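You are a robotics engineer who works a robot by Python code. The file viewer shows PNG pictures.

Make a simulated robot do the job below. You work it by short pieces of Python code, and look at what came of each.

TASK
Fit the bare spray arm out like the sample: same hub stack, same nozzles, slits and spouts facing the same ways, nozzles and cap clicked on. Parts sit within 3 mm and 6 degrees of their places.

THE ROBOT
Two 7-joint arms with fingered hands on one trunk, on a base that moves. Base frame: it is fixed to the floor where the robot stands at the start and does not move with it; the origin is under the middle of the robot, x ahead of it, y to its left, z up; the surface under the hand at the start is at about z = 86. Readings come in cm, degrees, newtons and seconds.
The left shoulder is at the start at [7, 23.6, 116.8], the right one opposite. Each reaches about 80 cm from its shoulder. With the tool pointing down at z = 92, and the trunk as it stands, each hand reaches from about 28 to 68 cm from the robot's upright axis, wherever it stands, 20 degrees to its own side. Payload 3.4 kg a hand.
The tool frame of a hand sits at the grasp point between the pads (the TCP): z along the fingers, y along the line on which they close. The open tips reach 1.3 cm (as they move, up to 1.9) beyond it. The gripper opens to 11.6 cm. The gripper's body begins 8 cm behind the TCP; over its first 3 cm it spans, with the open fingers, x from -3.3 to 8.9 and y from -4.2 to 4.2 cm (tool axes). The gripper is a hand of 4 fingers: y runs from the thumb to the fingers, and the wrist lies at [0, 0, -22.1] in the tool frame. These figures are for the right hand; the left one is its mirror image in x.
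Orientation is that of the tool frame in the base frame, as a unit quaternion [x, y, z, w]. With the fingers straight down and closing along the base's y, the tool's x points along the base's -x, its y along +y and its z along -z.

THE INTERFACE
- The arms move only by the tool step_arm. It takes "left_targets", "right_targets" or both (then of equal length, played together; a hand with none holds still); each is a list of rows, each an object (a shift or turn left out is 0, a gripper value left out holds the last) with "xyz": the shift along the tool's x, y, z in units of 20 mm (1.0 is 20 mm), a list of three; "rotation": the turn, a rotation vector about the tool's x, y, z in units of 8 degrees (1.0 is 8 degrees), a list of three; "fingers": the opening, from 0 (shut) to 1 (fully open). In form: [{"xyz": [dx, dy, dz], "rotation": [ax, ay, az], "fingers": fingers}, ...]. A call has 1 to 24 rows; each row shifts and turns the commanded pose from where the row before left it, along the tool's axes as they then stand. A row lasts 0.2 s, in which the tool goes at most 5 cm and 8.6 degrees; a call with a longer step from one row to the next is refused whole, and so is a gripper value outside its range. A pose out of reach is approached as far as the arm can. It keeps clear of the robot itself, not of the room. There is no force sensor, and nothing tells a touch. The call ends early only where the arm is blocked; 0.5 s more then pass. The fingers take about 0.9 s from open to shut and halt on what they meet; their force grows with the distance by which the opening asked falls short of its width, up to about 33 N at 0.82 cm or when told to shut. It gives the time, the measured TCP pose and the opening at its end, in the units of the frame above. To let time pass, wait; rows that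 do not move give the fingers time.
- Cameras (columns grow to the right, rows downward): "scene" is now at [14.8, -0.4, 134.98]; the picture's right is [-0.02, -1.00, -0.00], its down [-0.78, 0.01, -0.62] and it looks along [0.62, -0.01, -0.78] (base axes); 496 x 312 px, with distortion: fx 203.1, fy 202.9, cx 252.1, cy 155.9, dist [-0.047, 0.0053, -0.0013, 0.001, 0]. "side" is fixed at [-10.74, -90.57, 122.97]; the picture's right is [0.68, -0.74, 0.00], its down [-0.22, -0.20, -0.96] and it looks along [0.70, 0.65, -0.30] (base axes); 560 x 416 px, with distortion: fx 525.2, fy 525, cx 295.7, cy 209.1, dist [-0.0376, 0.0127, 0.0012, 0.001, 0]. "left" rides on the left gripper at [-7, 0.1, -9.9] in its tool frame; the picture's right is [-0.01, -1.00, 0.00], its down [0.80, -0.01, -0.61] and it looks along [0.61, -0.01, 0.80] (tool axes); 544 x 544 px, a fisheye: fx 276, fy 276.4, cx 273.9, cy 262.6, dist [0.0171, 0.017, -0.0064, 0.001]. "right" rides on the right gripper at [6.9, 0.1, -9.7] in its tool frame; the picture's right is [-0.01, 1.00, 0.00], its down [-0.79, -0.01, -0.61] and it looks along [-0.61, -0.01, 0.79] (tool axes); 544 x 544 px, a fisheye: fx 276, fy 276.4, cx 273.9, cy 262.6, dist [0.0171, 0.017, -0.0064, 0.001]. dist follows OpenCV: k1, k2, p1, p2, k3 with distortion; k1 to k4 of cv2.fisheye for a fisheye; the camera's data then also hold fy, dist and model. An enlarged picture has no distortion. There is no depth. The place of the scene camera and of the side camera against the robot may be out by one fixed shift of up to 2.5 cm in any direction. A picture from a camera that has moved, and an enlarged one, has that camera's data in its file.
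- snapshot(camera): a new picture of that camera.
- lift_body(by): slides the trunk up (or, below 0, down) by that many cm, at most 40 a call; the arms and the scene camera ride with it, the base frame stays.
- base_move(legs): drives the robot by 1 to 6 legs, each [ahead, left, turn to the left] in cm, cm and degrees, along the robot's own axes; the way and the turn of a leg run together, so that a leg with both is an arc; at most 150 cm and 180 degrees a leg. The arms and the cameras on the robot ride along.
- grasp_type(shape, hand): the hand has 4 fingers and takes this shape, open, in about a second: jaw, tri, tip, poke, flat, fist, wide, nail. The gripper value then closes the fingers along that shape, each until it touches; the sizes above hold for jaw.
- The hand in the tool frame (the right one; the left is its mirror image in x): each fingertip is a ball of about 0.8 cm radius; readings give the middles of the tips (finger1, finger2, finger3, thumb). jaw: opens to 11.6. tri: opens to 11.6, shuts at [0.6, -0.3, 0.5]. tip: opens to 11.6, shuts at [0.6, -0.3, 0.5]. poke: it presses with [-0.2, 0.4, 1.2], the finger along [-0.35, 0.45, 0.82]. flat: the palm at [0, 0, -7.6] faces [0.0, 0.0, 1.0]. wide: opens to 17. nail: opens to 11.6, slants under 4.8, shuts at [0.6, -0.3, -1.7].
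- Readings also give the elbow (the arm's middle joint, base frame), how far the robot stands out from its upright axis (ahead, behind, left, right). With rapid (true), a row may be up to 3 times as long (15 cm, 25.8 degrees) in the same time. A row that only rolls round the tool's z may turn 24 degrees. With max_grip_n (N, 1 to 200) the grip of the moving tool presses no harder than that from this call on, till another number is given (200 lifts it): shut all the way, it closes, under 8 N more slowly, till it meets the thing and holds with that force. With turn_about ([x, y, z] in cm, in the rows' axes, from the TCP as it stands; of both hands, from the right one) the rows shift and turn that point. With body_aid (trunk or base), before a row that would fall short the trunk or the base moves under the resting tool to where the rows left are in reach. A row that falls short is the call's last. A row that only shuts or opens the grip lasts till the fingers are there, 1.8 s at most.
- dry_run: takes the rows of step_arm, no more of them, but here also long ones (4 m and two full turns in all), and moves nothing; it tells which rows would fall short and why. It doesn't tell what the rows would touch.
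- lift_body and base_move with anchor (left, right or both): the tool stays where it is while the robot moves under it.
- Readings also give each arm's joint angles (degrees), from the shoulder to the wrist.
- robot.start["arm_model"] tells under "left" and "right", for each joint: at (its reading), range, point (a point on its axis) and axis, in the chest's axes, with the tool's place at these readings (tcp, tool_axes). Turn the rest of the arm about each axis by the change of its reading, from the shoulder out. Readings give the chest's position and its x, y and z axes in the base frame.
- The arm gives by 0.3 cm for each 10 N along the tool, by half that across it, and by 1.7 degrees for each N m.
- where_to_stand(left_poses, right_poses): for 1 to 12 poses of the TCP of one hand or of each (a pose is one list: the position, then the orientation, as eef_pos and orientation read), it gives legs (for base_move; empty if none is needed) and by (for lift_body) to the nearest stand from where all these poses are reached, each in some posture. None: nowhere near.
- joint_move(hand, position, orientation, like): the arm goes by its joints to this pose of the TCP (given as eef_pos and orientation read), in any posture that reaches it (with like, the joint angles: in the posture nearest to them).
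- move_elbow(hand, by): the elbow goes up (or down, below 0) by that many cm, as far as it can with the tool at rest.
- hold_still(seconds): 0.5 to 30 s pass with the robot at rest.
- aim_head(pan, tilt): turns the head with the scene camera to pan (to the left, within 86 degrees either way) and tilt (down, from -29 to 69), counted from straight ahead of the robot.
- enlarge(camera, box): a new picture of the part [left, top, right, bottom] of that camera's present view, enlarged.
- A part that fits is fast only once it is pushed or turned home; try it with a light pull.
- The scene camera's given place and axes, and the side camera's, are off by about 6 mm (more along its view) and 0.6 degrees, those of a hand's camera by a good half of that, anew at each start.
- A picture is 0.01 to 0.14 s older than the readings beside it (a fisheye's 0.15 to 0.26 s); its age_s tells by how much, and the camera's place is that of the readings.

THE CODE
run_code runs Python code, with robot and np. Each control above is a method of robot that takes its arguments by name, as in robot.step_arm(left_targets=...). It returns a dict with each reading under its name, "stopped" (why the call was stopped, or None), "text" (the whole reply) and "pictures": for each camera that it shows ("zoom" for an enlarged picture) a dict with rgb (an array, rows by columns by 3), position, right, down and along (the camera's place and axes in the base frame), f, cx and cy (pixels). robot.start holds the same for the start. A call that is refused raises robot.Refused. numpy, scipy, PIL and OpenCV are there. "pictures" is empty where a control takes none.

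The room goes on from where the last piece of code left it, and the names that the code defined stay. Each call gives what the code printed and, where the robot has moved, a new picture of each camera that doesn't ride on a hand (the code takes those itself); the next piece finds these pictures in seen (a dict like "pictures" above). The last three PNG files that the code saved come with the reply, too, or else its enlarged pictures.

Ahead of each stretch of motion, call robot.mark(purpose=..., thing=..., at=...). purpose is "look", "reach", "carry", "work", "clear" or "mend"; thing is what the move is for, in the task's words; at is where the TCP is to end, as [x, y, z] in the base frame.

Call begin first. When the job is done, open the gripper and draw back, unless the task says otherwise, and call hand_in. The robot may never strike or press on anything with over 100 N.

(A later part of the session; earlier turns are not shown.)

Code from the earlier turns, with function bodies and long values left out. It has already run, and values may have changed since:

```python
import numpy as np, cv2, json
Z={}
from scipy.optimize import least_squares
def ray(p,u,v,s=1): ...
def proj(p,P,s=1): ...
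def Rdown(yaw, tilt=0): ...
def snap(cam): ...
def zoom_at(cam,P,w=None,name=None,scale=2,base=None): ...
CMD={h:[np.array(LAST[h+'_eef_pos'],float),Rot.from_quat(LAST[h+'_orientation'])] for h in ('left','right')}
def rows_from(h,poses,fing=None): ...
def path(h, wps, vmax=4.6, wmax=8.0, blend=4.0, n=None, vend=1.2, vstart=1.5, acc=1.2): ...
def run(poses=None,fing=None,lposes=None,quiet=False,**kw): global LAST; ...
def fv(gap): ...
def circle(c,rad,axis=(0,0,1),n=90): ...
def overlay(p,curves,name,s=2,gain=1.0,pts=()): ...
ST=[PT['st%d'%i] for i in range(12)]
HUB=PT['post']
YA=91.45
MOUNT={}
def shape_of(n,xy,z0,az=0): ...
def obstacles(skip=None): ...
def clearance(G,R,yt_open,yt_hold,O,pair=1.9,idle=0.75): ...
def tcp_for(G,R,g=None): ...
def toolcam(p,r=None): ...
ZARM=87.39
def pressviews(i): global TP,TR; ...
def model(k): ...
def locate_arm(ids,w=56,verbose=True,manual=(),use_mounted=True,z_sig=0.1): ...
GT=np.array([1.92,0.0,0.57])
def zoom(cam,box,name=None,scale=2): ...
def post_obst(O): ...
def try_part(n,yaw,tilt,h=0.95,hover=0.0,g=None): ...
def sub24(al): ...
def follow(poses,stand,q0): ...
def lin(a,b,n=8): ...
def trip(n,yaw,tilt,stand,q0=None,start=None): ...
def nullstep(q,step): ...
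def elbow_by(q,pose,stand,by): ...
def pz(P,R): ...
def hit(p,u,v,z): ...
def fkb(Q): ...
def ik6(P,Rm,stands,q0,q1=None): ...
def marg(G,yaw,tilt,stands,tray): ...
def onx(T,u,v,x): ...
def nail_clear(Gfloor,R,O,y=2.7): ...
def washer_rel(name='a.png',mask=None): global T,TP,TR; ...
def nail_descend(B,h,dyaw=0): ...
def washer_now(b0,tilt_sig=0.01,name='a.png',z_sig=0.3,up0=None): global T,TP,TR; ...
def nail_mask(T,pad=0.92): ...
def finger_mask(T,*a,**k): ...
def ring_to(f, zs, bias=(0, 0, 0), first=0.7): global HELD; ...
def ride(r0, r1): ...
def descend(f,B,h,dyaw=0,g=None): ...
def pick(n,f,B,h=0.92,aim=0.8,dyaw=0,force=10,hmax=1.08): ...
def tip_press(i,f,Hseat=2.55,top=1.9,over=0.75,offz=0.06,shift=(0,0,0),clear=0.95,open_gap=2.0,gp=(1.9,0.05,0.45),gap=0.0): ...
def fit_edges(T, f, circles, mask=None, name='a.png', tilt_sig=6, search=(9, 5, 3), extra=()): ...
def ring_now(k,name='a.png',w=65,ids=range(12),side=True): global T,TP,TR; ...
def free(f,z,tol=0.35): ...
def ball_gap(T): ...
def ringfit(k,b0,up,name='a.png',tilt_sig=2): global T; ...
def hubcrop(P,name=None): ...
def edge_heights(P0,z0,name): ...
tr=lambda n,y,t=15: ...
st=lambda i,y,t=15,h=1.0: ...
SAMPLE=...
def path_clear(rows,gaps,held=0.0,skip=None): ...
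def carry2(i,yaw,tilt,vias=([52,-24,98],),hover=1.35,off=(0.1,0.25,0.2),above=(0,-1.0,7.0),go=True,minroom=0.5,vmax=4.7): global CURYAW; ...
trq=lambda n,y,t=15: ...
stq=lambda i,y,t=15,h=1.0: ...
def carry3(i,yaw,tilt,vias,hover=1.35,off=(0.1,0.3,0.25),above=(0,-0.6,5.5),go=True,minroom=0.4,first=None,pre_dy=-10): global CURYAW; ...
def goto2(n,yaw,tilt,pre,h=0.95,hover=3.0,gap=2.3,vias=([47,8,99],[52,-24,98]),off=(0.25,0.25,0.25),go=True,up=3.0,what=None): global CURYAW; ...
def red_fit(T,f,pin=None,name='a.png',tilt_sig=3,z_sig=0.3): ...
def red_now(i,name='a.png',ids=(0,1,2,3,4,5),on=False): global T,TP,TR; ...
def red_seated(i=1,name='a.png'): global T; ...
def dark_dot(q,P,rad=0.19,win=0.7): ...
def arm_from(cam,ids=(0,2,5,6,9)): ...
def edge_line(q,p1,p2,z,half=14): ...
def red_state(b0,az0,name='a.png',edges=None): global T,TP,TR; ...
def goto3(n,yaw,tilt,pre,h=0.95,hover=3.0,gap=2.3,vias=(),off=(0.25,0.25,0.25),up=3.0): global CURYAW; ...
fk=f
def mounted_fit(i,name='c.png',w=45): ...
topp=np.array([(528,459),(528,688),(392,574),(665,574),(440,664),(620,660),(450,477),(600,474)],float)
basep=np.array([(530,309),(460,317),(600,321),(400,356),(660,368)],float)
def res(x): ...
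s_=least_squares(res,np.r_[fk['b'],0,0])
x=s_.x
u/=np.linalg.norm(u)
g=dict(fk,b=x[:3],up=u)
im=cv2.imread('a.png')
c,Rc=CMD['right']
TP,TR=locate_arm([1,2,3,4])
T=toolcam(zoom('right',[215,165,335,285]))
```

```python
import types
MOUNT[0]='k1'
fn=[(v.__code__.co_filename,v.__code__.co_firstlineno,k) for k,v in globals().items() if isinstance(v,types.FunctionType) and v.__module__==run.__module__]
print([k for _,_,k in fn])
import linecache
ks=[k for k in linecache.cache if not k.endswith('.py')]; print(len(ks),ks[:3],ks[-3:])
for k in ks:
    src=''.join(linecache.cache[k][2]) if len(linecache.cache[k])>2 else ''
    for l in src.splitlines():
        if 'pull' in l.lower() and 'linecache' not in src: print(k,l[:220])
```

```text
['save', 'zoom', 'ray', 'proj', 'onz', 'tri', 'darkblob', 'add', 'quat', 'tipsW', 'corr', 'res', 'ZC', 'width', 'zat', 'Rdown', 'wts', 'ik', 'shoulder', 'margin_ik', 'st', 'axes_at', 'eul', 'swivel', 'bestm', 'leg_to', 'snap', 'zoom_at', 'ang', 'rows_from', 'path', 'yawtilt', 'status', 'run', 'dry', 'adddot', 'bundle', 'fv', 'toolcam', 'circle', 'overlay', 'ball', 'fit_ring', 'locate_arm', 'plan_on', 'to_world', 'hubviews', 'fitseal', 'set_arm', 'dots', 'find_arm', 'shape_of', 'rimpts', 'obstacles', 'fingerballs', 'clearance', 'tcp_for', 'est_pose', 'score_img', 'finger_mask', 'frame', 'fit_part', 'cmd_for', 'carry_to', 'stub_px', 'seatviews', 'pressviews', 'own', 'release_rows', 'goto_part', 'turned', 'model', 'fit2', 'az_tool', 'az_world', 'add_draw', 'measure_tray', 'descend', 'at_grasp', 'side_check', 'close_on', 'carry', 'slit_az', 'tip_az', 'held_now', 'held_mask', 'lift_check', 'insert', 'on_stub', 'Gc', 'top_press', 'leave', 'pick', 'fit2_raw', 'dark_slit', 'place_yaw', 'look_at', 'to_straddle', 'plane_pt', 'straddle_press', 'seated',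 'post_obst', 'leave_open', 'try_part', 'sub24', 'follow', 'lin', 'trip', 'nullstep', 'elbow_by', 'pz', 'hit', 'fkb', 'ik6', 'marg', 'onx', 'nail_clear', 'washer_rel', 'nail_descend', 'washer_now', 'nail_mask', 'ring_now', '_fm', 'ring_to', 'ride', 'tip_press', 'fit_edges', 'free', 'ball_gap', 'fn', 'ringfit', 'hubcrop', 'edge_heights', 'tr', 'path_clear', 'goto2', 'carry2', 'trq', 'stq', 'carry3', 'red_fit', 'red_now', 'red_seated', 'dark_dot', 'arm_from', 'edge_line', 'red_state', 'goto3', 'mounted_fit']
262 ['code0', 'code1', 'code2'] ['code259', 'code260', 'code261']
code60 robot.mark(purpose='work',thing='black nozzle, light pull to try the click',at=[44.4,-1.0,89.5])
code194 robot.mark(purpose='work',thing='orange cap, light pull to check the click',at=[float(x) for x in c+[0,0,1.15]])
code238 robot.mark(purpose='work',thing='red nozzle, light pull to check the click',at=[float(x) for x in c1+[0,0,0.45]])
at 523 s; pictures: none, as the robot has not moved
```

```python
def obs_for(i):
    n=MOUNT[i]; O=[o for o in obstacles() if o[5]!=n]
    if n[0]=='r': O+=shape_of(n,ST[i][:2],ZARM,YA-90+(180 if i==1 else 0))[2:]
    return O+SAMPLE
def clr_col(i,yaw,tilt,h=0.95,yo=1.78):
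    O=obs_for(i); return min(clearance([*ST[i][:2],ZARM+h+dz],Rdown(yaw,tilt),yo,1.45 if dz==0 else yo,O) for dz in (0,0.5,1.0,1.6))
for i in (0,2,3,4,5,6,7,8,9,10):
    for tl in (10,17):
        print(i,MOUNT[i],tl,[(yaw,)+clr_col(i,yaw,tl) for yaw in (-60,-50,-40,40,45,50,55,60,70)])
print(ST[:,:2].round(2),HUB)
```

```text
0 k1 10 [(-60, -0.29, 'r1'), (-50, -0.08, 'r1'), (-40, 0.23, 'r1'), (40, 0.23, 'r1'), (45, 0.41, 'r1'), (50, 0.58, 'r1'), (55, 0.75, 'r1'), (60, 0.91, 'r1'), (70, 1.2, 'r1')]
0 k1 17 [(-60, -0.04, 'r1'), (-50, 0.19, 'r1'), (-40, 0.34, 'r1'), (40, 0.15, 'r1'), (45, 0.34, 'r1'), (50, 0.51, 'r1'), (55, 0.67, 'r1'), (60, 0.84, 'r1'), (70, 1.17, 'r1')]
2 b1 10 [(-60, -0.29, 'y2'), (-50, -0.08, 'y2'), (-40, 0.2, 'y2'), (40, 0.09, 'r1'), (45, 0.21, 'r1'), (50, 0.02, 'r1'), (55, -0.13, 'r1'), (60, -0.23, 'r1'), (70, -0.36, 'r1')]
2 b1 17 [(-60, -0.33, 'y2'), (-50, -0.11, 'y2'), (-40, 0.16, 'y2'), (40, 0.02, 'y2'), (45, 0.24, 'y2'), (50, 0.25, 'r1'), (55, 0.16, 'r1'), (60, 0.04, 'r1'), (70, -0.17, 'r1')]
3 y2 10 [(-60, -0.29, 'y1'), (-50, -0.08, 'y1'), (-40, 0.2, 'y1'), (40, 0.21, 'y1'), (45, 0.24, 'b1'), (50, 0.05, 'b1'), (55, -0.1, 'b1'), (60, -0.2, 'b1'), (70, -0.44, 'b1')]
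3 y2 17 [(-60, -0.33, 'y1'), (-50, -0.11, 'y1'), (-40, 0.16, 'y1'), (40, 0.02, 'y1'), (45, 0.24, 'y1'), (50, 0.15, 'b1'), (55, 0.01, 'b1'), (60, -0.1, 'b1'), (70, -0.34, 'b1')]
4 y1 10 [(-60, -0.29, 'b2'), (-50, -0.05, 'b2'), (-40, 0.2, 'stack'), (40, 0.24, 'b2'), (45, 0.15, 'y2'), (50, -0.0, 'y2'), (55, -0.13, 'y2'), (60, -0.23, 'y2'), (70, -0.36, 'y2')]
4 y1 17 [(-60, -0.19, 'b2'), (-50, 0.06, 'b2'), (-40, 0.16, 'y2'), (40, 0.17, 'b2'), (45, 0.11, 'y2'), (50, -0.04, 'y2'), (55, -0.16, 'y2'), (60, -0.27, 'y2'), (70, -0.42, 'y2')]
5 b2 10 [(-60, -1.41, 'stack'), (-50, -1.56, 'stack'), (-40, -2.05, 'stack'), (40, 0.01, 'stack'), (45, 0.15, 'y1'), (50, -0.0, 'y1'), (55, -0.13, 'y1'), (60, -0.23, 'y1'), (70, -0.36, 'y1')]
5 b2 17 [(-60, -1.24, 'stack'), (-50, -1.24, 'stack'), (-40, -1.65, 'stack'), (40, -0.45, 'stack'), (45, -0.03, 'stack'), (50, -0.04, 'y1'), (55, -0.16, 'y1'), (60, -0.27, 'y1'), (70, -0.42, 'y1')]
6 b3 10 [(-60, -0.29, 'y4'), (-50, -0.08, 'y4'), (-40, 0.2, 'y4'), (40, -2.02, 'stack'), (45, -1.98, 'stack'), (50, -1.73, 'stack'), (55, -1.47, 'stack'), (60, -1.38, 'stack'), (70, -1.3, 'stack')]
6 b3 17 [(-60, -0.33, 'y4'), (-50, -0.11, 'y4'), (-40, -0.18, 'stack'), (40, -1.78, 'stack'), (45, -1.55, 'stack'), (50, -1.37, 'stack'), (55, -1.18, 'stack'), (60, -1.24, 'stack'), (70, -1.2, 'stack')]
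7 y4 10 [(-60, -0.29, 'y3'), (-50, -0.08, 'y3'), (-40, 0.2, 'y3'), (40, 0.07, 'stack'), (45, 0.24, 'b3'), (50, 0.05, 'b3'), (55, -0.1, 'b3'), (60, -0.2, 'b3'), (70, -0.44, 'b3')]
7 y4 17 [(-60, -0.33, 'y3'), (-50, -0.11, 'y3'), (-40, 0.16, 'y3'), (40, 0.02, 'y3'), (45, 0.24, 'y3'), (50, 0.15, 'b3'), (55, 0.01, 'b3'), (60, -0.1, 'b3'), (70, -0.34, 'b3')]
8 y3 10 [(-60, -0.29, 'b4'), (-50, -0.05, 'b4'), (-40, 0.31, 'b4'), (40, 0.24, 'b4'), (45, 0.15, 'y4'), (50, -0.0, 'y4'), (55, -0.13, 'y4'), (60, -0.23, 'y4'), (70, -0.36, 'y4')]
8 y3 17 [(-60, -0.19, 'b4'), (-50, 0.06, 'b4'), (-40, 0.16, 'y4'), (40, 0.17, 'b4'), (45, 0.11, 'y4'), (50, -0.04, 'y4'), (55, -0.16, 'y4'), (60, -0.27, 'y4'), (70, -0.42, 'y4')]
9 b4 10 [(-60, -0.48, 'r2'), (-50, -0.53, 'r2'), (-40, -0.36, 'r2'), (40, -0.33, 'r2'), (45, -0.13, 'r2'), (50, -0.0, 'y3'), (55, -0.13, 'y3'), (60, -0.23, 'y3'), (70, -0.36, 'y3')]
9 b4 17 [(-60, -0.56, 'r2'), (-50, -0.57, 'r2'), (-40, -0.41, 'r2'), (40, -0.47, 'r2'), (45, -0.31, 'r2'), (50, -0.09, 'r2'), (55, -0.16, 'y3'), (60, -0.27, 'y3'), (70, -0.42, 'y3')]
10 r2 10 [(-60, -0.44, 'r2'), (-50, -0.23, 'r2'), (-40, -0.03, 'r2'), (40, 0.01, 'r2'), (45, -0.06, 'r2'), (50, -0.16, 'r2'), (55, -0.27, 'r2'), (60, -0.37, 'r2'), (70, -0.58, 'r2')]
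10 r2 17 [(-60, -0.44, 'r2'), (-50, -0.23, 'r2'), (-40, -0.03, 'r2'), (40, 0.01, 'r2'), (45, -0.06, 'r2'), (50, -0.16, 'r2'), (55, -0.27, 'r2'), (60, -0.37, 'r2'), (70, -0.58, 'r2')]
Traceback (most recent call last):
  File "code263", line 10, in <module>
    print(ST[:,:2].round(2),HUB)
          ~~^^^^^^
TypeError: list indices must be integers or slices, not tuple
at 523 s; pictures: none, as the robot has not moved
```

```python
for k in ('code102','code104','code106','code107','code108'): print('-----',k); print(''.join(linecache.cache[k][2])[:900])
for tl in (0,5,10,25,30,35,40):
    print(tl,[(yaw,)+clr_col(8,yaw,tl,h=1.0) for yaw in (25,30,35,38,42,45,70,80,90,100)])
print(np.array(ST)[:,:2].round(2),HUB)
```

```text
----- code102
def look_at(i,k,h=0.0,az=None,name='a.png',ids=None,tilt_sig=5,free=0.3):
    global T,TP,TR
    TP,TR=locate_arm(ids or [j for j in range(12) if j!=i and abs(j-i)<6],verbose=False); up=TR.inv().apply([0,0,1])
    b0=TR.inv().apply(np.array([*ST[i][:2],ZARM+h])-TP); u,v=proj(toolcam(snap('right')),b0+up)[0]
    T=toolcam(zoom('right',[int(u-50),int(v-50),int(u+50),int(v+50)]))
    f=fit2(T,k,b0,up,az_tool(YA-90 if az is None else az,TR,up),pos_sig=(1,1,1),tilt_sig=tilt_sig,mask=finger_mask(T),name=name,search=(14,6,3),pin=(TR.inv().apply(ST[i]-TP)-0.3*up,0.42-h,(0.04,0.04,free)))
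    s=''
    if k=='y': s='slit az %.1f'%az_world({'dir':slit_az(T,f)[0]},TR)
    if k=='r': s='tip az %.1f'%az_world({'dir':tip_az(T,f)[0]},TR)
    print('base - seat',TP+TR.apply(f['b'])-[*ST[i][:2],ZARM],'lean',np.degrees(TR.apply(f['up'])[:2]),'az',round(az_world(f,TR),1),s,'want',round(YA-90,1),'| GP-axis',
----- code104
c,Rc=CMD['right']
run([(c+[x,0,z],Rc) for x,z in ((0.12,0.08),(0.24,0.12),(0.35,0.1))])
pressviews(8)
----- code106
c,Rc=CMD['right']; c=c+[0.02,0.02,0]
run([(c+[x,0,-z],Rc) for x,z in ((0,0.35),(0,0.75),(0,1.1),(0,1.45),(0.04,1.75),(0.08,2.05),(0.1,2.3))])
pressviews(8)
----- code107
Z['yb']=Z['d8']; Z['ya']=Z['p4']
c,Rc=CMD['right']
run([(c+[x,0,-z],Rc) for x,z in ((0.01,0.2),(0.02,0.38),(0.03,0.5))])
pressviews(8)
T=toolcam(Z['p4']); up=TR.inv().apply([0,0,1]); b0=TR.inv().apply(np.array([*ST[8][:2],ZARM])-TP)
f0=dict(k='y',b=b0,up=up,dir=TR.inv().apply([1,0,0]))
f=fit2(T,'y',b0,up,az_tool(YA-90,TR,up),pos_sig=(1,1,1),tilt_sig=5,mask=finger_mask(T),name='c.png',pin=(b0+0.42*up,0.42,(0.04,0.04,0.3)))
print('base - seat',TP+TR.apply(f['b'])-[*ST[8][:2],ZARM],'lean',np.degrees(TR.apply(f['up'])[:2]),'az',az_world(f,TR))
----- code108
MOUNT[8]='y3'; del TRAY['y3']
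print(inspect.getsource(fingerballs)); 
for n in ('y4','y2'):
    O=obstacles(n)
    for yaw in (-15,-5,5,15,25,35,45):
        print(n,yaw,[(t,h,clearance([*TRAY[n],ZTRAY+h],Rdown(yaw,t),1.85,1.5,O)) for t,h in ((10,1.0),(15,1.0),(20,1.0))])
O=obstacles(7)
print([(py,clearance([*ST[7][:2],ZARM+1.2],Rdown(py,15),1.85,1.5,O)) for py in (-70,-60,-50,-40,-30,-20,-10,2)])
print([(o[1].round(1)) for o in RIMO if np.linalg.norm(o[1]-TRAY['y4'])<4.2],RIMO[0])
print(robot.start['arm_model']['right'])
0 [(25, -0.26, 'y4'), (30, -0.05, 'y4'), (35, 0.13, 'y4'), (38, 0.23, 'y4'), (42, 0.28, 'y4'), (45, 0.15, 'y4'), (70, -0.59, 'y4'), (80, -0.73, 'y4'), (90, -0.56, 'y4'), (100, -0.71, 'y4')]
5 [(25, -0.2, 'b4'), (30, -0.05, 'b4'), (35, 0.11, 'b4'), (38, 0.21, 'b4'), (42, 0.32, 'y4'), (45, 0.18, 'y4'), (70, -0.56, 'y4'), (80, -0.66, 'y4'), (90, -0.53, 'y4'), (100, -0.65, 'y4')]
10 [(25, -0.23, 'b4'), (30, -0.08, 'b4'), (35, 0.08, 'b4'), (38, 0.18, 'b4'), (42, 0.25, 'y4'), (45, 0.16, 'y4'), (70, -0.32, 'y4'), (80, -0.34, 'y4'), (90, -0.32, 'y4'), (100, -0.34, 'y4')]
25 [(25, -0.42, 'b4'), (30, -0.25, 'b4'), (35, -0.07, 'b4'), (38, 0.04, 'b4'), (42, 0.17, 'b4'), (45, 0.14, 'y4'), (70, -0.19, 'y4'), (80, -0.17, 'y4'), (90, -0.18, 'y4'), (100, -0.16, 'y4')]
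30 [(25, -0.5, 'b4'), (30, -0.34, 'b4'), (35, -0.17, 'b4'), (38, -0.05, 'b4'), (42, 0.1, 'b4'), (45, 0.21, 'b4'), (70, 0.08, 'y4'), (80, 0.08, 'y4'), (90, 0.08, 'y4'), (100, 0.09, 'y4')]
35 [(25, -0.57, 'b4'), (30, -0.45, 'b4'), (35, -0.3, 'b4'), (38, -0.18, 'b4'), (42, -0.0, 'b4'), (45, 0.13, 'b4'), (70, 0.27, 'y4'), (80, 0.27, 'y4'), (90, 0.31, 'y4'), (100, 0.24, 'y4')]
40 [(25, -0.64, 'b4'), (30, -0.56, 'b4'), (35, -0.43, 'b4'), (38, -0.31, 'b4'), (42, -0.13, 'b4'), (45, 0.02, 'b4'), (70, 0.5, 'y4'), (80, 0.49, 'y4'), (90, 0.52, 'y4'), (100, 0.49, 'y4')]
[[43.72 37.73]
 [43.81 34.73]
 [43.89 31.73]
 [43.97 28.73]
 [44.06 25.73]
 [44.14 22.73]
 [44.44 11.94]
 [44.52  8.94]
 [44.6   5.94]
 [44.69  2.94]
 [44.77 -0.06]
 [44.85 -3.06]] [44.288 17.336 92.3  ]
at 523 s; pictures: none, as the robot has not moved
```

```python
c,Rc=CMD['right']
pg=tcp_for([*ST[0][:2],ZARM+0.95],Rc,GT)-np.array([0.30,0.15,0.2]); print(pg-c)
robot.mark(purpose='work',thing='black nozzle, light pull to check the click',at=[float(x) for x in pg+[0,0,0.45]])
top=np.r_[pg[:2],c[2]+1.15]
run([(c+[0,0,0.5],Rc),(c+[0,0,1.0],Rc),((c+[0,0,1.15]+top)/2,Rc),(top,Rc),(top,Rc),(pg+[0,0,0.95],Rc),(pg+[0,0,0.4],Rc),(pg,Rc)],[None,None,fv(1.3),fv(2.2),None,None,None,None])
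TP,TR=locate_arm([1,2,3]); print('pinch - axis',TP+TR.apply(GT)-[*ST[0][:2],ZARM])
Z['d8']=zoom_at('side',ST[0]+[0,-1,.0],50); overlay(Z['d8'],[],'a.png',gain=1.6)
Z['p4']=zoom('right',[215,165,335,285]); overlay(Z['p4'],[],'b.png',gain=1.6)
```

```text
[-0.03   0.052 -0.217]
t 525.2 stopped None pos [44.66, 39.15, 89.28] err [0.34 0.02 0.24] yaw,lean (np.float64(59.98), array([5.2, 8.8])) gap 2.12 q [72.4, -5.1, -86.2, 64.0, 65.6, -78.8, -53.3] elbow [42.92, 5.11, 113.52] chest z 121.6
  tips [[1.91, 1.92, 0.4], [-1.91, 1.88, 0.45], [-1.91, -1.91, 0.49], [1.85, -1.87, 0.54]]
no slit seen
marks [(1, 'r', 0.76), (2, 'b', 0.41), (3, 'y', 0.26)] used [(2, 0.007), (3, 0.005)] dpose [ 0.059  0.181  0.043  0.006  0.016 -0.202]
pinch - axis [0.095 0.036 1.005]
at 525 s; pictures: scene, side, a.png, b.png
```

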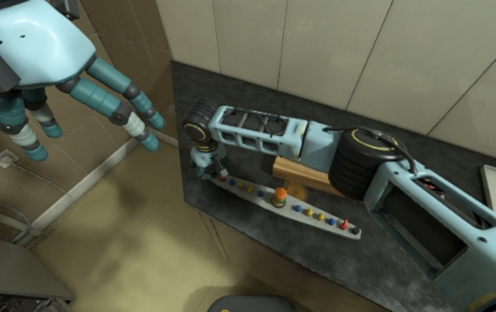

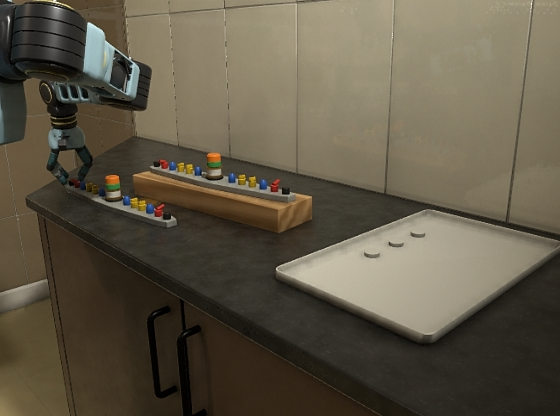

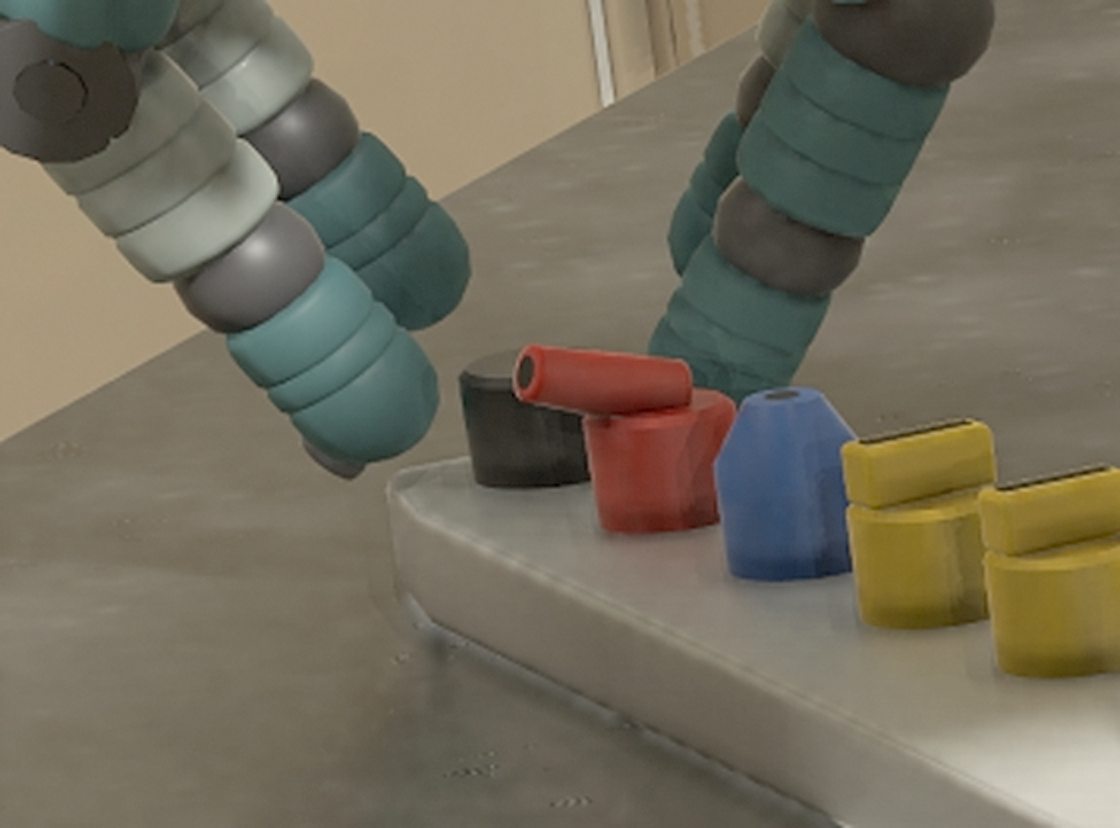

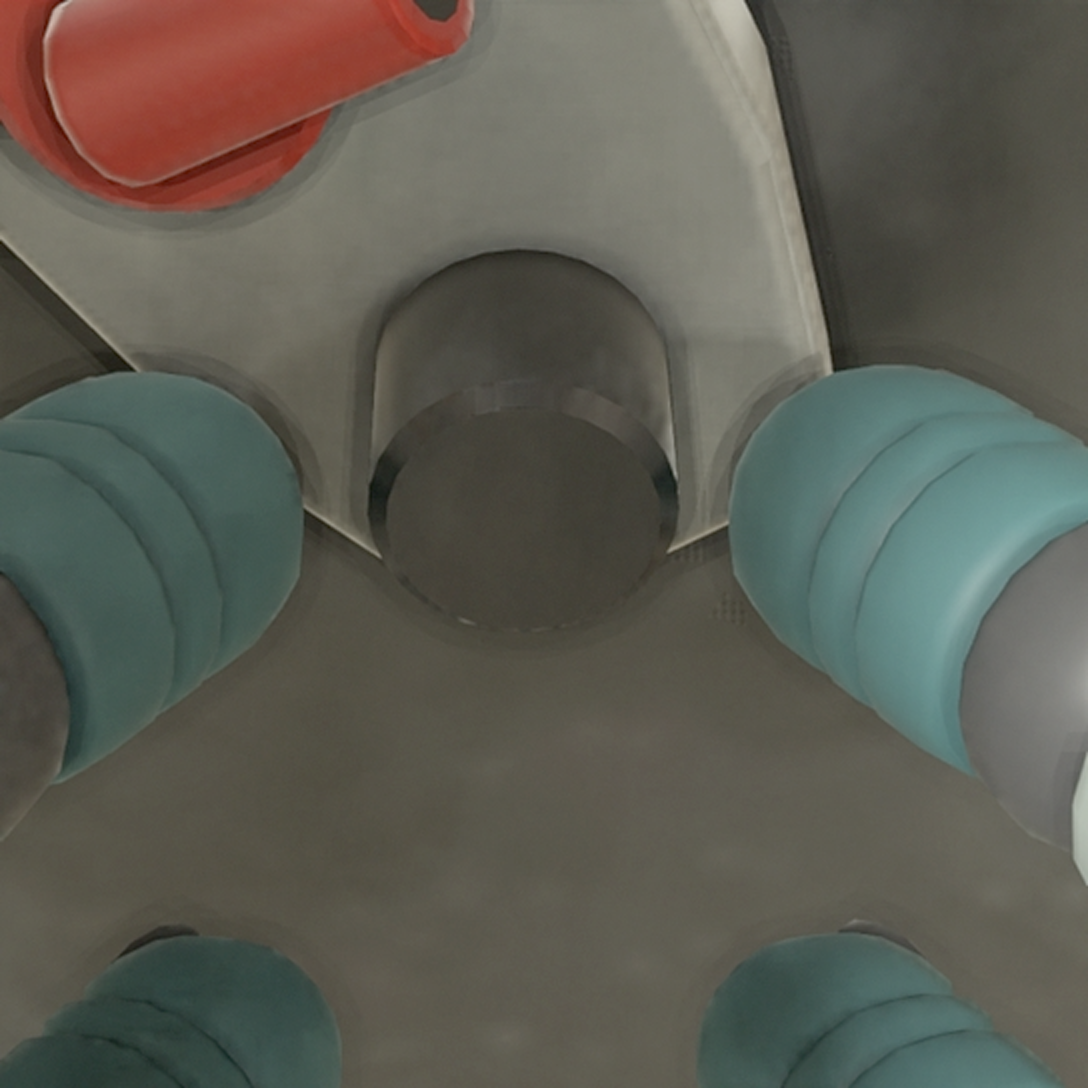

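```python
c,Rc=CMD['right']; c=c+[-0.04,0,-0.1]
run([(c,Rc),(c,Rc),(c,Rc),(c+[0,0,0.25],Rc),(c+[0,0,0.55],Rc)],[None,0.0,None,None,None],max_grip_n=10)
Z['d9']=zoom_at('side',ST[0]+[0,-1,.0],50); overlay(Z['d9'],[],'a.png',gain=1.6)
Z['p4']=zoom('right',[215,165,335,285]); overlay(Z['p4'],[],'b.png',gain=1.6)
```

```text
t 527.1 stopped None pos [44.68, 38.98, 89.6] err [ 0.4  -0.15  0.11] yaw,lean (np.float64(59.98), array([5.2, 8.8])) gap 0.59 q [72.6, -4.9, -85.9, 64.6, 65.6, -79.3, -53.1] elbow [43.2, 4.83, 114.04] chest z 121.6
  tips [[1.9, 1.47, 0.47], [-1.9, 0.59, 0.42], [-1.88, -0.66, 0.43], [1.8, -1.35, 0.51]]
at 527 s; pictures: scene, side, a.png, b.png
```

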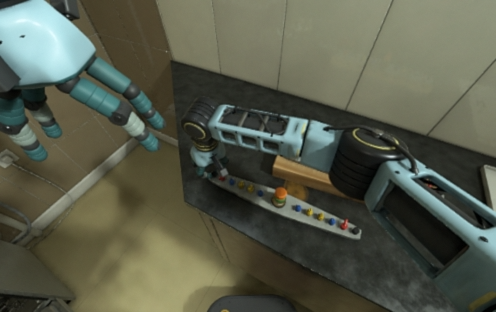

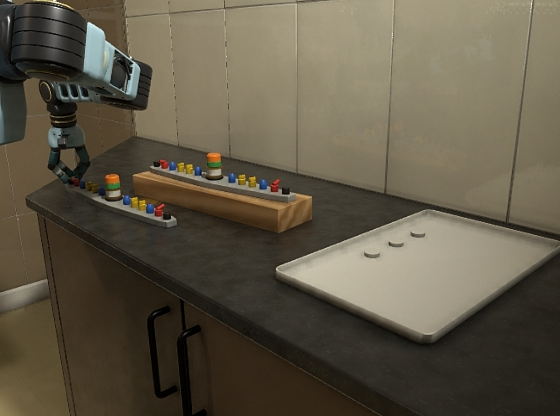

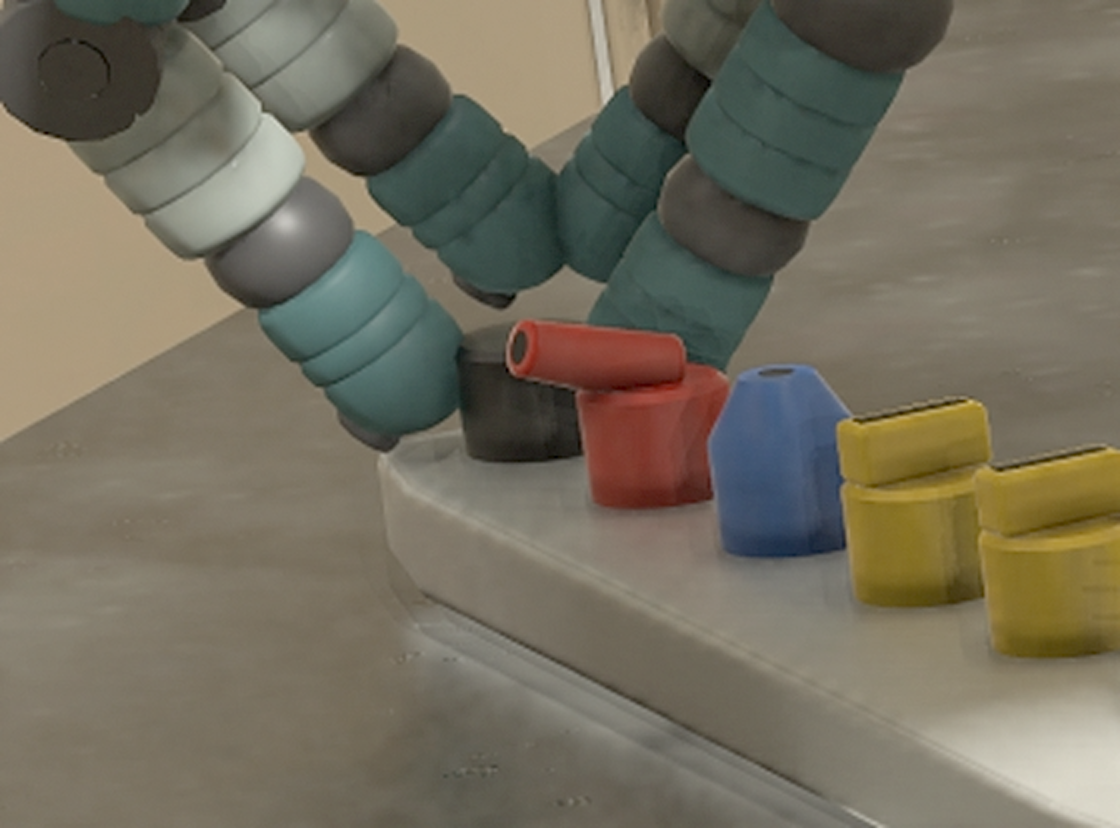

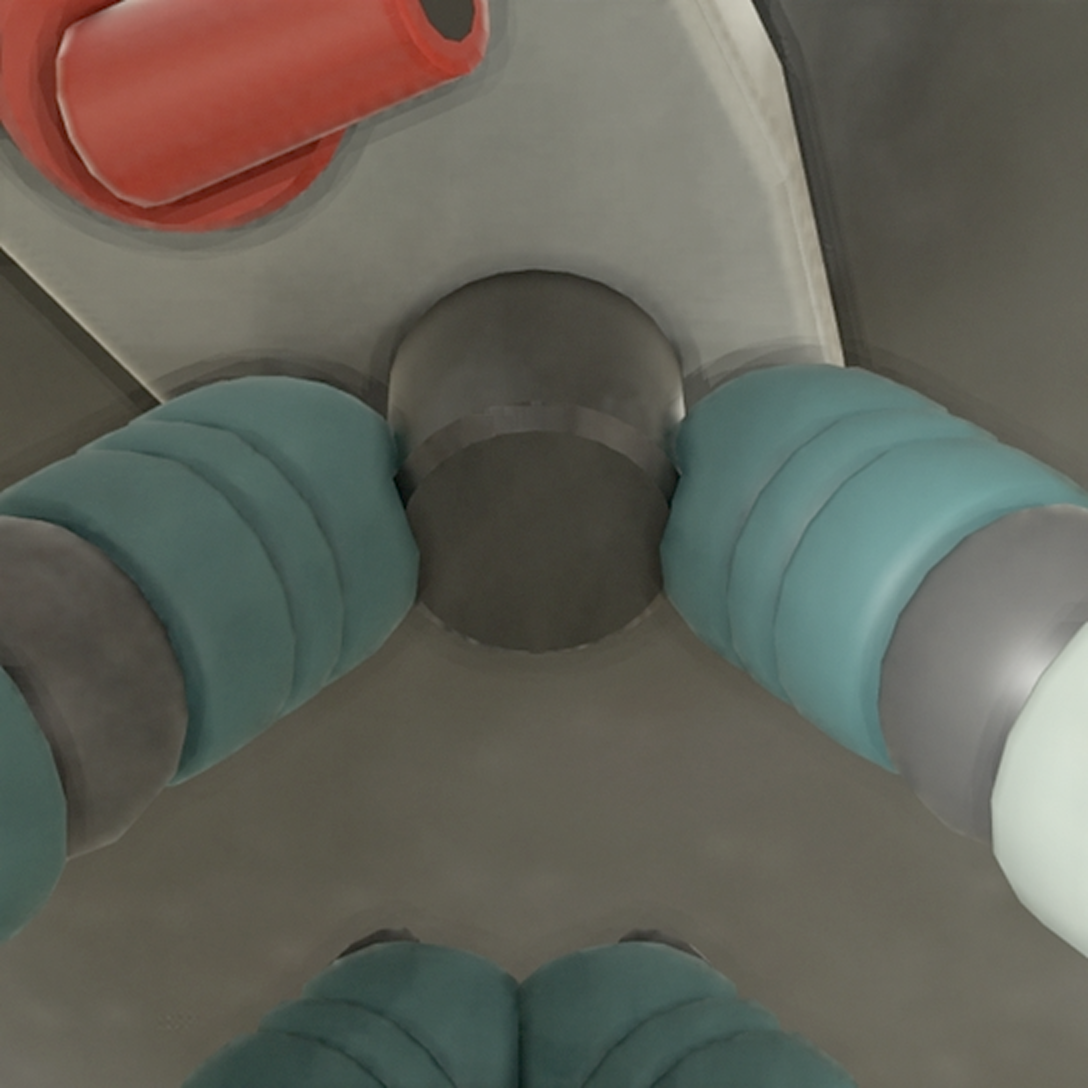

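```python
c,Rc=CMD['right']
pre=[(c+[0,0,z],Rc) for z in (-0.22,-0.42,-0.42,0.1,1.1,2.6,4.3)]; Fp=[None,None,fv(2.0),None,None,None,None]
R1=Rdown(42,5); goal=tcp_for([*ST[8][:2],ZARM+3.4],R1)-np.array([0.3,0.2,0.2])
keep=CMD['right']; CMD['right']=list(pre[-1])
pp=path('right',[(pre[-1][0]+[0,-1.5,2.5],Rc),(np.array([45.5,21,97.8]),Rdown(51,7.5)),(goal+[0,2.0,5.5],R1),(goal,R1)],vmax=4.5,vstart=1.8,vend=0.7,acc=1.2,blend=4); CMD['right']=keep
cl=path_clear(pp,[2.0]*len(pp)); print(len(pp),cl)
r=robot.dry_run(right_targets=rows_from('right',pre+pp+[(goal-[0,0,2.6],R1)])); print(r['text'][:300])
if 'every row' in r['text'] and min(cl)[0]>0.4:
    robot.mark(purpose='clear',thing='black nozzle',at=[float(x) for x in pre[-1][0]])
    run(pre,Fp,quiet=True)
    robot.mark(purpose='reach',thing='yellow slit nozzle, to check its click',at=[float(x) for x in goal-[0,0,2.4]])
    run(pp); CURYAW=42
    TP,TR=locate_arm([6,7,8,9,10,11]); print('pinch - axis',TP+TR.apply(GT)-[*ST[8][:2],ZARM],'TP-CMD',TP-CMD['right'][0])
    overlay(snap('right'),[],'a.png',gain=1.4)
```

```text
11 [(4.9, 'r1'), (5.4, 'r1'), (5.9, 'y2'), (5.9, 'stack'), (3.4, 'stack'), (3.1, 'stack'), (3.2, 'stack'), (3.8, 'stack'), (3.6, 'y3'), (1.8, 'y3'), (1.0, 'y4')]
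every row is in reach
right fingertips at the last pose, as now bent (base frame): [[43.6, 6.8, 88.2], [47.0, 8.7, 88.7], [47.8, 7.8, 88.7], [45.6, 4.8, 88.3]]
t 533.2 stopped None pos [45.95, 7.03, 91.51] err [0.26 0.04 0.18] yaw,lean (np.float64(42.25), array([3.84, 3.08])) gap 1.93 q [64.7, 60.7, -80.4, 132.0, 68.0, -86.1, -34.5] elbow [45.66, -24.75, 115.18] chest z 121.43
  tips [[1.84, 1.81, 0.55], [-1.9, 1.78, 0.41], [-1.93, -1.76, 0.53], [1.8, -1.78, 0.48]]
marks [(8, 'y', 0.26), (9, 'b', 0.27), (10, 'r', 0.5), (11, 'k', 0.92)] used [(8, 0.004), (9, 0.003), (10, 0.0)] dpose [ 0.237 -0.036 -0.001  0.004 -0.002 -0.028]
pinch - axis [ 0.233 -0.238  3.378] TP-CMD [ 0.526 -0.031  0.179]
at 533 s; pictures: scene, side, a.png
```

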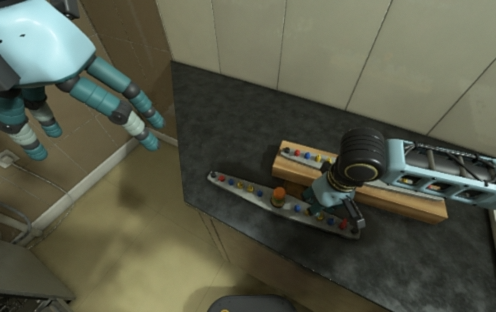

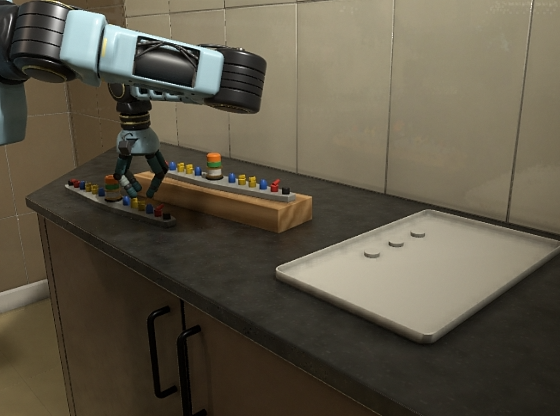

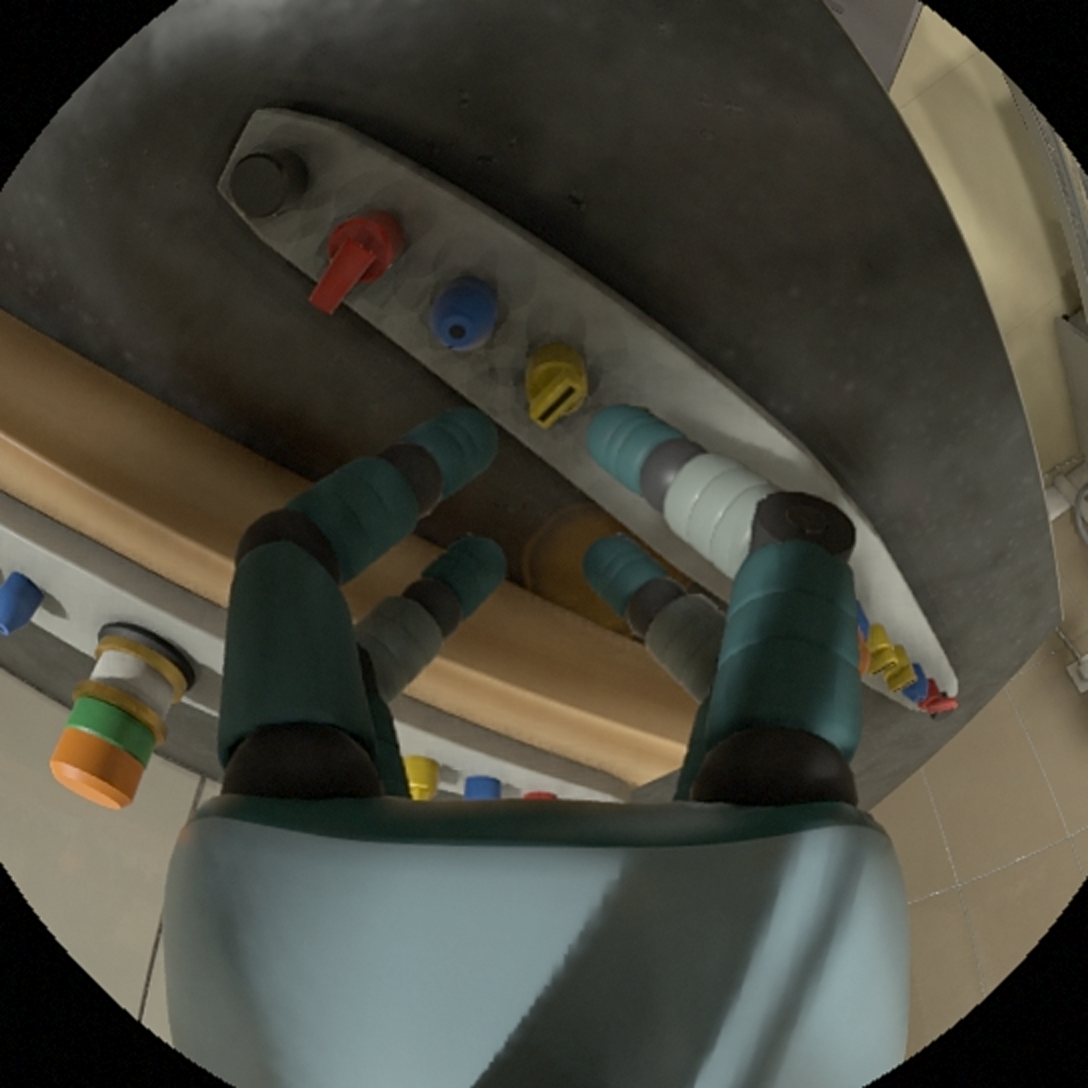

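```python
for i,nm in ((10,'c.png'),(9,None),(8,None)):
    try: mounted_fit(i,name=nm)
    except Exception as e: print(i,e)
c,Rc=CMD['right']; d=np.array([*ST[8][:2],ZARM+1.0])-(TP+TR.apply(GT)); d+= [0.0,0.02,-0.08]
robot.mark(purpose='work',thing='yellow slit nozzle, light pull to check the click',at=[float(x) for x in c+d+[0,0,0.45]])
run([(c+[d[0]*a,d[1]*a,d[2]*b],Rc) for a,b in ((0.6,0.08),(1,0.2),(1,0.4),(1,0.62),(1,0.84),(1,1))])
TP,TR=locate_arm([8,9,10,11]); print('pinch - axis',TP+TR.apply(GT)-[*ST[8][:2],ZARM],'TP-CMD',TP-CMD['right'][0])
Z['d8']=zoom_at('side',ST[8]+[0,0,.0],50); overlay(Z['d8'],[],'a.png',gain=1.6)
Z['p4']=zoom('right',[215,165,335,285]); overlay(Z['p4'],[],'b.png',gain=1.6)
```

```text
r base [ 6.11  -4.215  3.641] shift [-0.007  0.009 -0.021] tilt [0.213 0.245] az 138.5 n 187 med|e| 0.34
10 r base-seat [ 0.011 -0.002 -0.021] az 0.7 tip az 212.5 len 0.58 want 1.6
b base [ 4.161 -1.931  3.805] shift [-0.013  0.005 -0.028] tilt [0.059 0.147] az 139.4 n 120 med|e| 0.18
9 b base-seat [ 0.013  0.005 -0.028] az 1.6  want 1.6
y base [2.226 0.357 3.945] shift [-0.02   0.012  0.003] tilt [-0.103 -0.13 ] az 138.8 n 146 med|e| 0.17
8 y base-seat [-0.     0.004 -0.013] az 1.0 slit az 1.0 want 1.6
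t 534.9 stopped None pos [45.8, 7.16, 89.04] err [ 0.34 -0.08  0.17] yaw,lean (np.float64(42.14), array([3.91, 3.22])) gap 1.93 q [62.0, 59.5, -82.5, 130.2, 64.1, -83.6, -34.3] elbow [45.18, -24.19, 114.33] chest z 121.44
  tips [[1.84, 1.81, 0.55], [-1.9, 1.78, 0.41], [-1.93, -1.76, 0.53], [1.8, -1.78, 0.48]]
marks [(8, 'y', 0.37), (9, 'b', 0.44), (10, 'r', 0.58), (11, 'k', 0.88)] used [(8, 0.005), (9, 0.003), (10, 0.006)] dpose [ 0.17   0.142  0.085  0.006  0.009 -0.106]
pinch - axis [-0.024  0.117  1.029] TP-CMD [0.501 0.065 0.29 ]
at 535 s; pictures: scene, side, c.png, a.png, b.png
```

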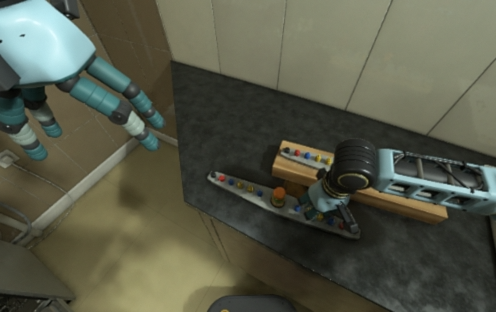

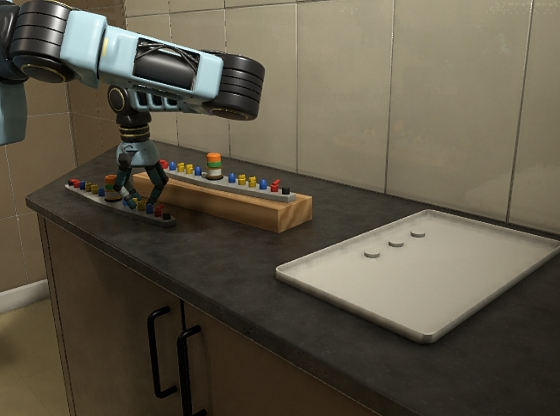

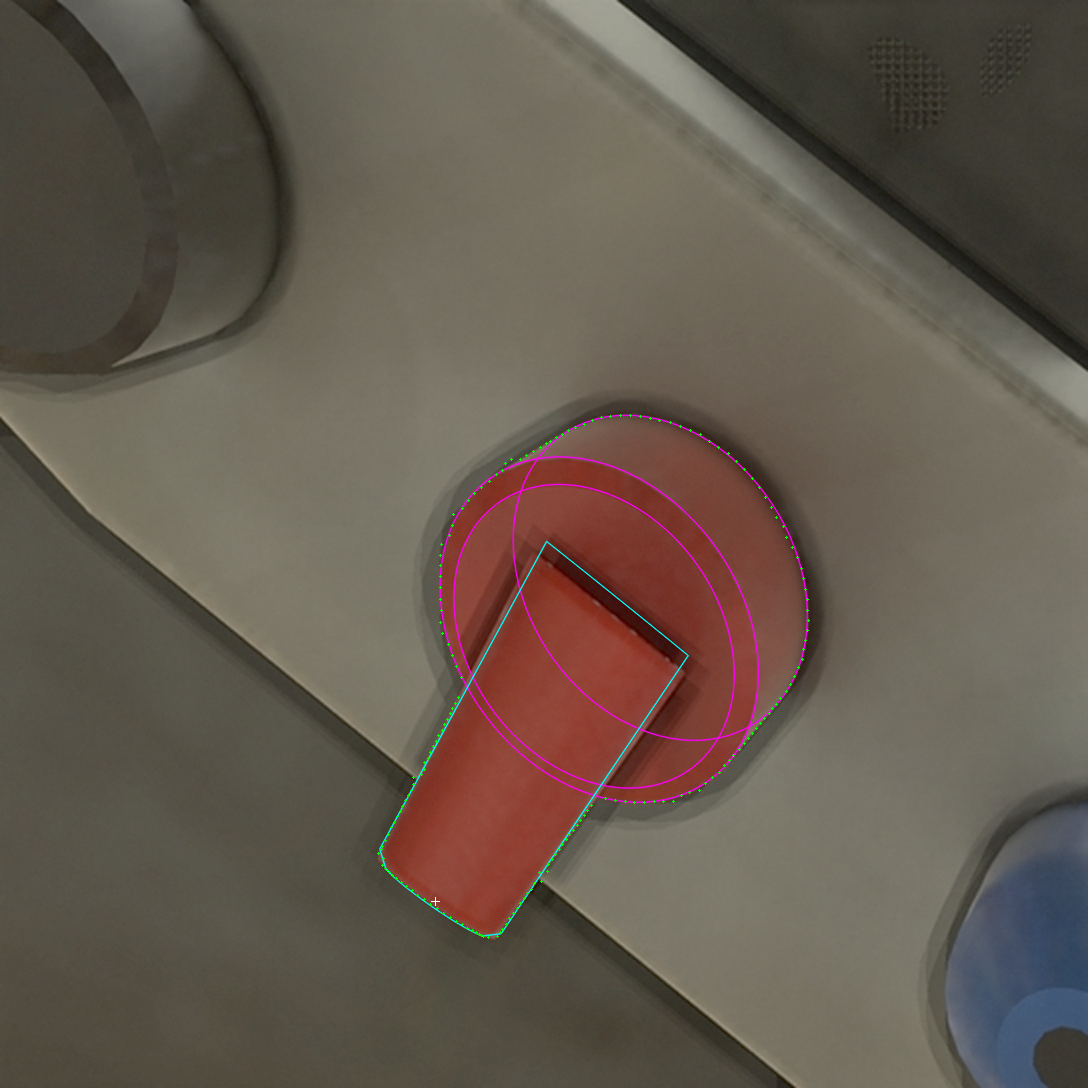

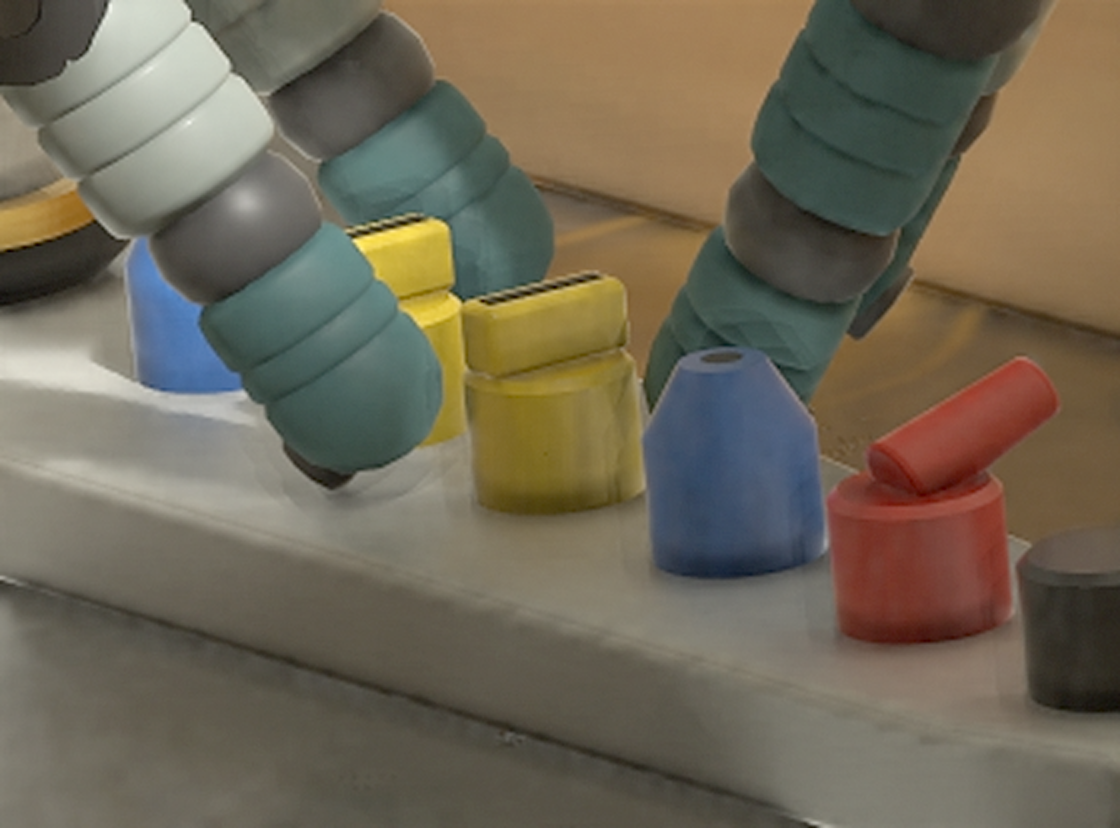

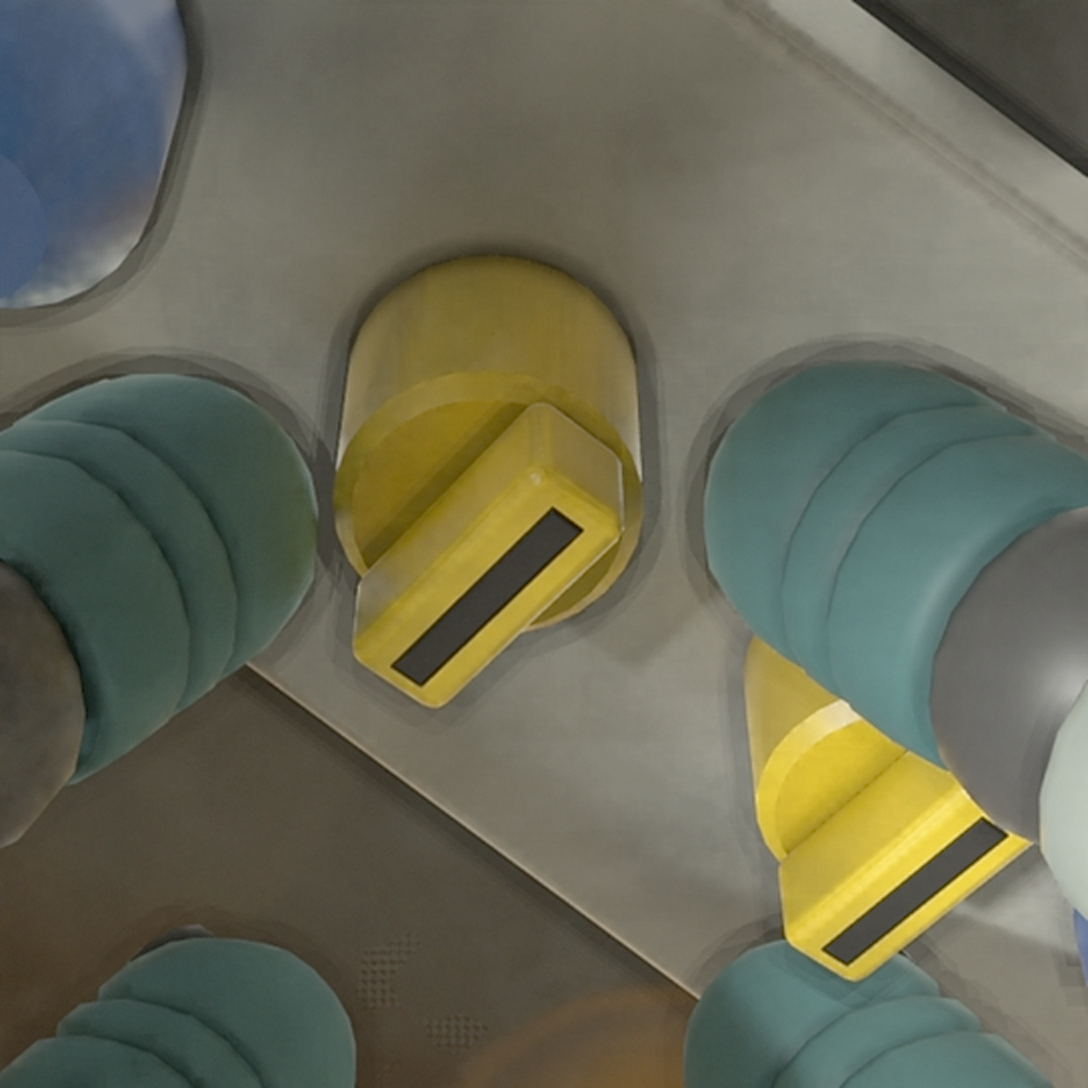

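```python
c,Rc=CMD['right']; c=c+[0.1,-0.15,-0.1]
run([(c,Rc),(c,Rc),(c,Rc),(c,Rc),(c+[0,0,0.25],Rc),(c+[0,0,0.52],Rc)],[None,None,0.0,None,None,None],max_grip_n=9)
Z['d9']=zoom_at('side',ST[8]+[0,0,.0],50); overlay(Z['d9'],[],'a.png',gain=1.6)
Z['p5']=zoom('right',[215,165,335,285]); overlay(Z['p5'],[],'b.png',gain=1.6)
```

```text
t 536.7 stopped None pos [45.83, 7.07, 89.37] err [ 0.27 -0.02  0.08] yaw,lean (np.float64(42.14), array([3.91, 3.22])) gap 0.66 q [62.3, 59.9, -82.1, 130.6, 64.6, -83.9, -34.5] elbow [45.12, -24.46, 114.3] chest z 121.43
  tips [[1.83, 1.41, 0.43], [-1.92, 0.62, 0.36], [-1.94, -0.44, 0.47], [1.8, -1.34, 0.44]]
at 537 s; pictures: scene, side, a.png, b.png
```

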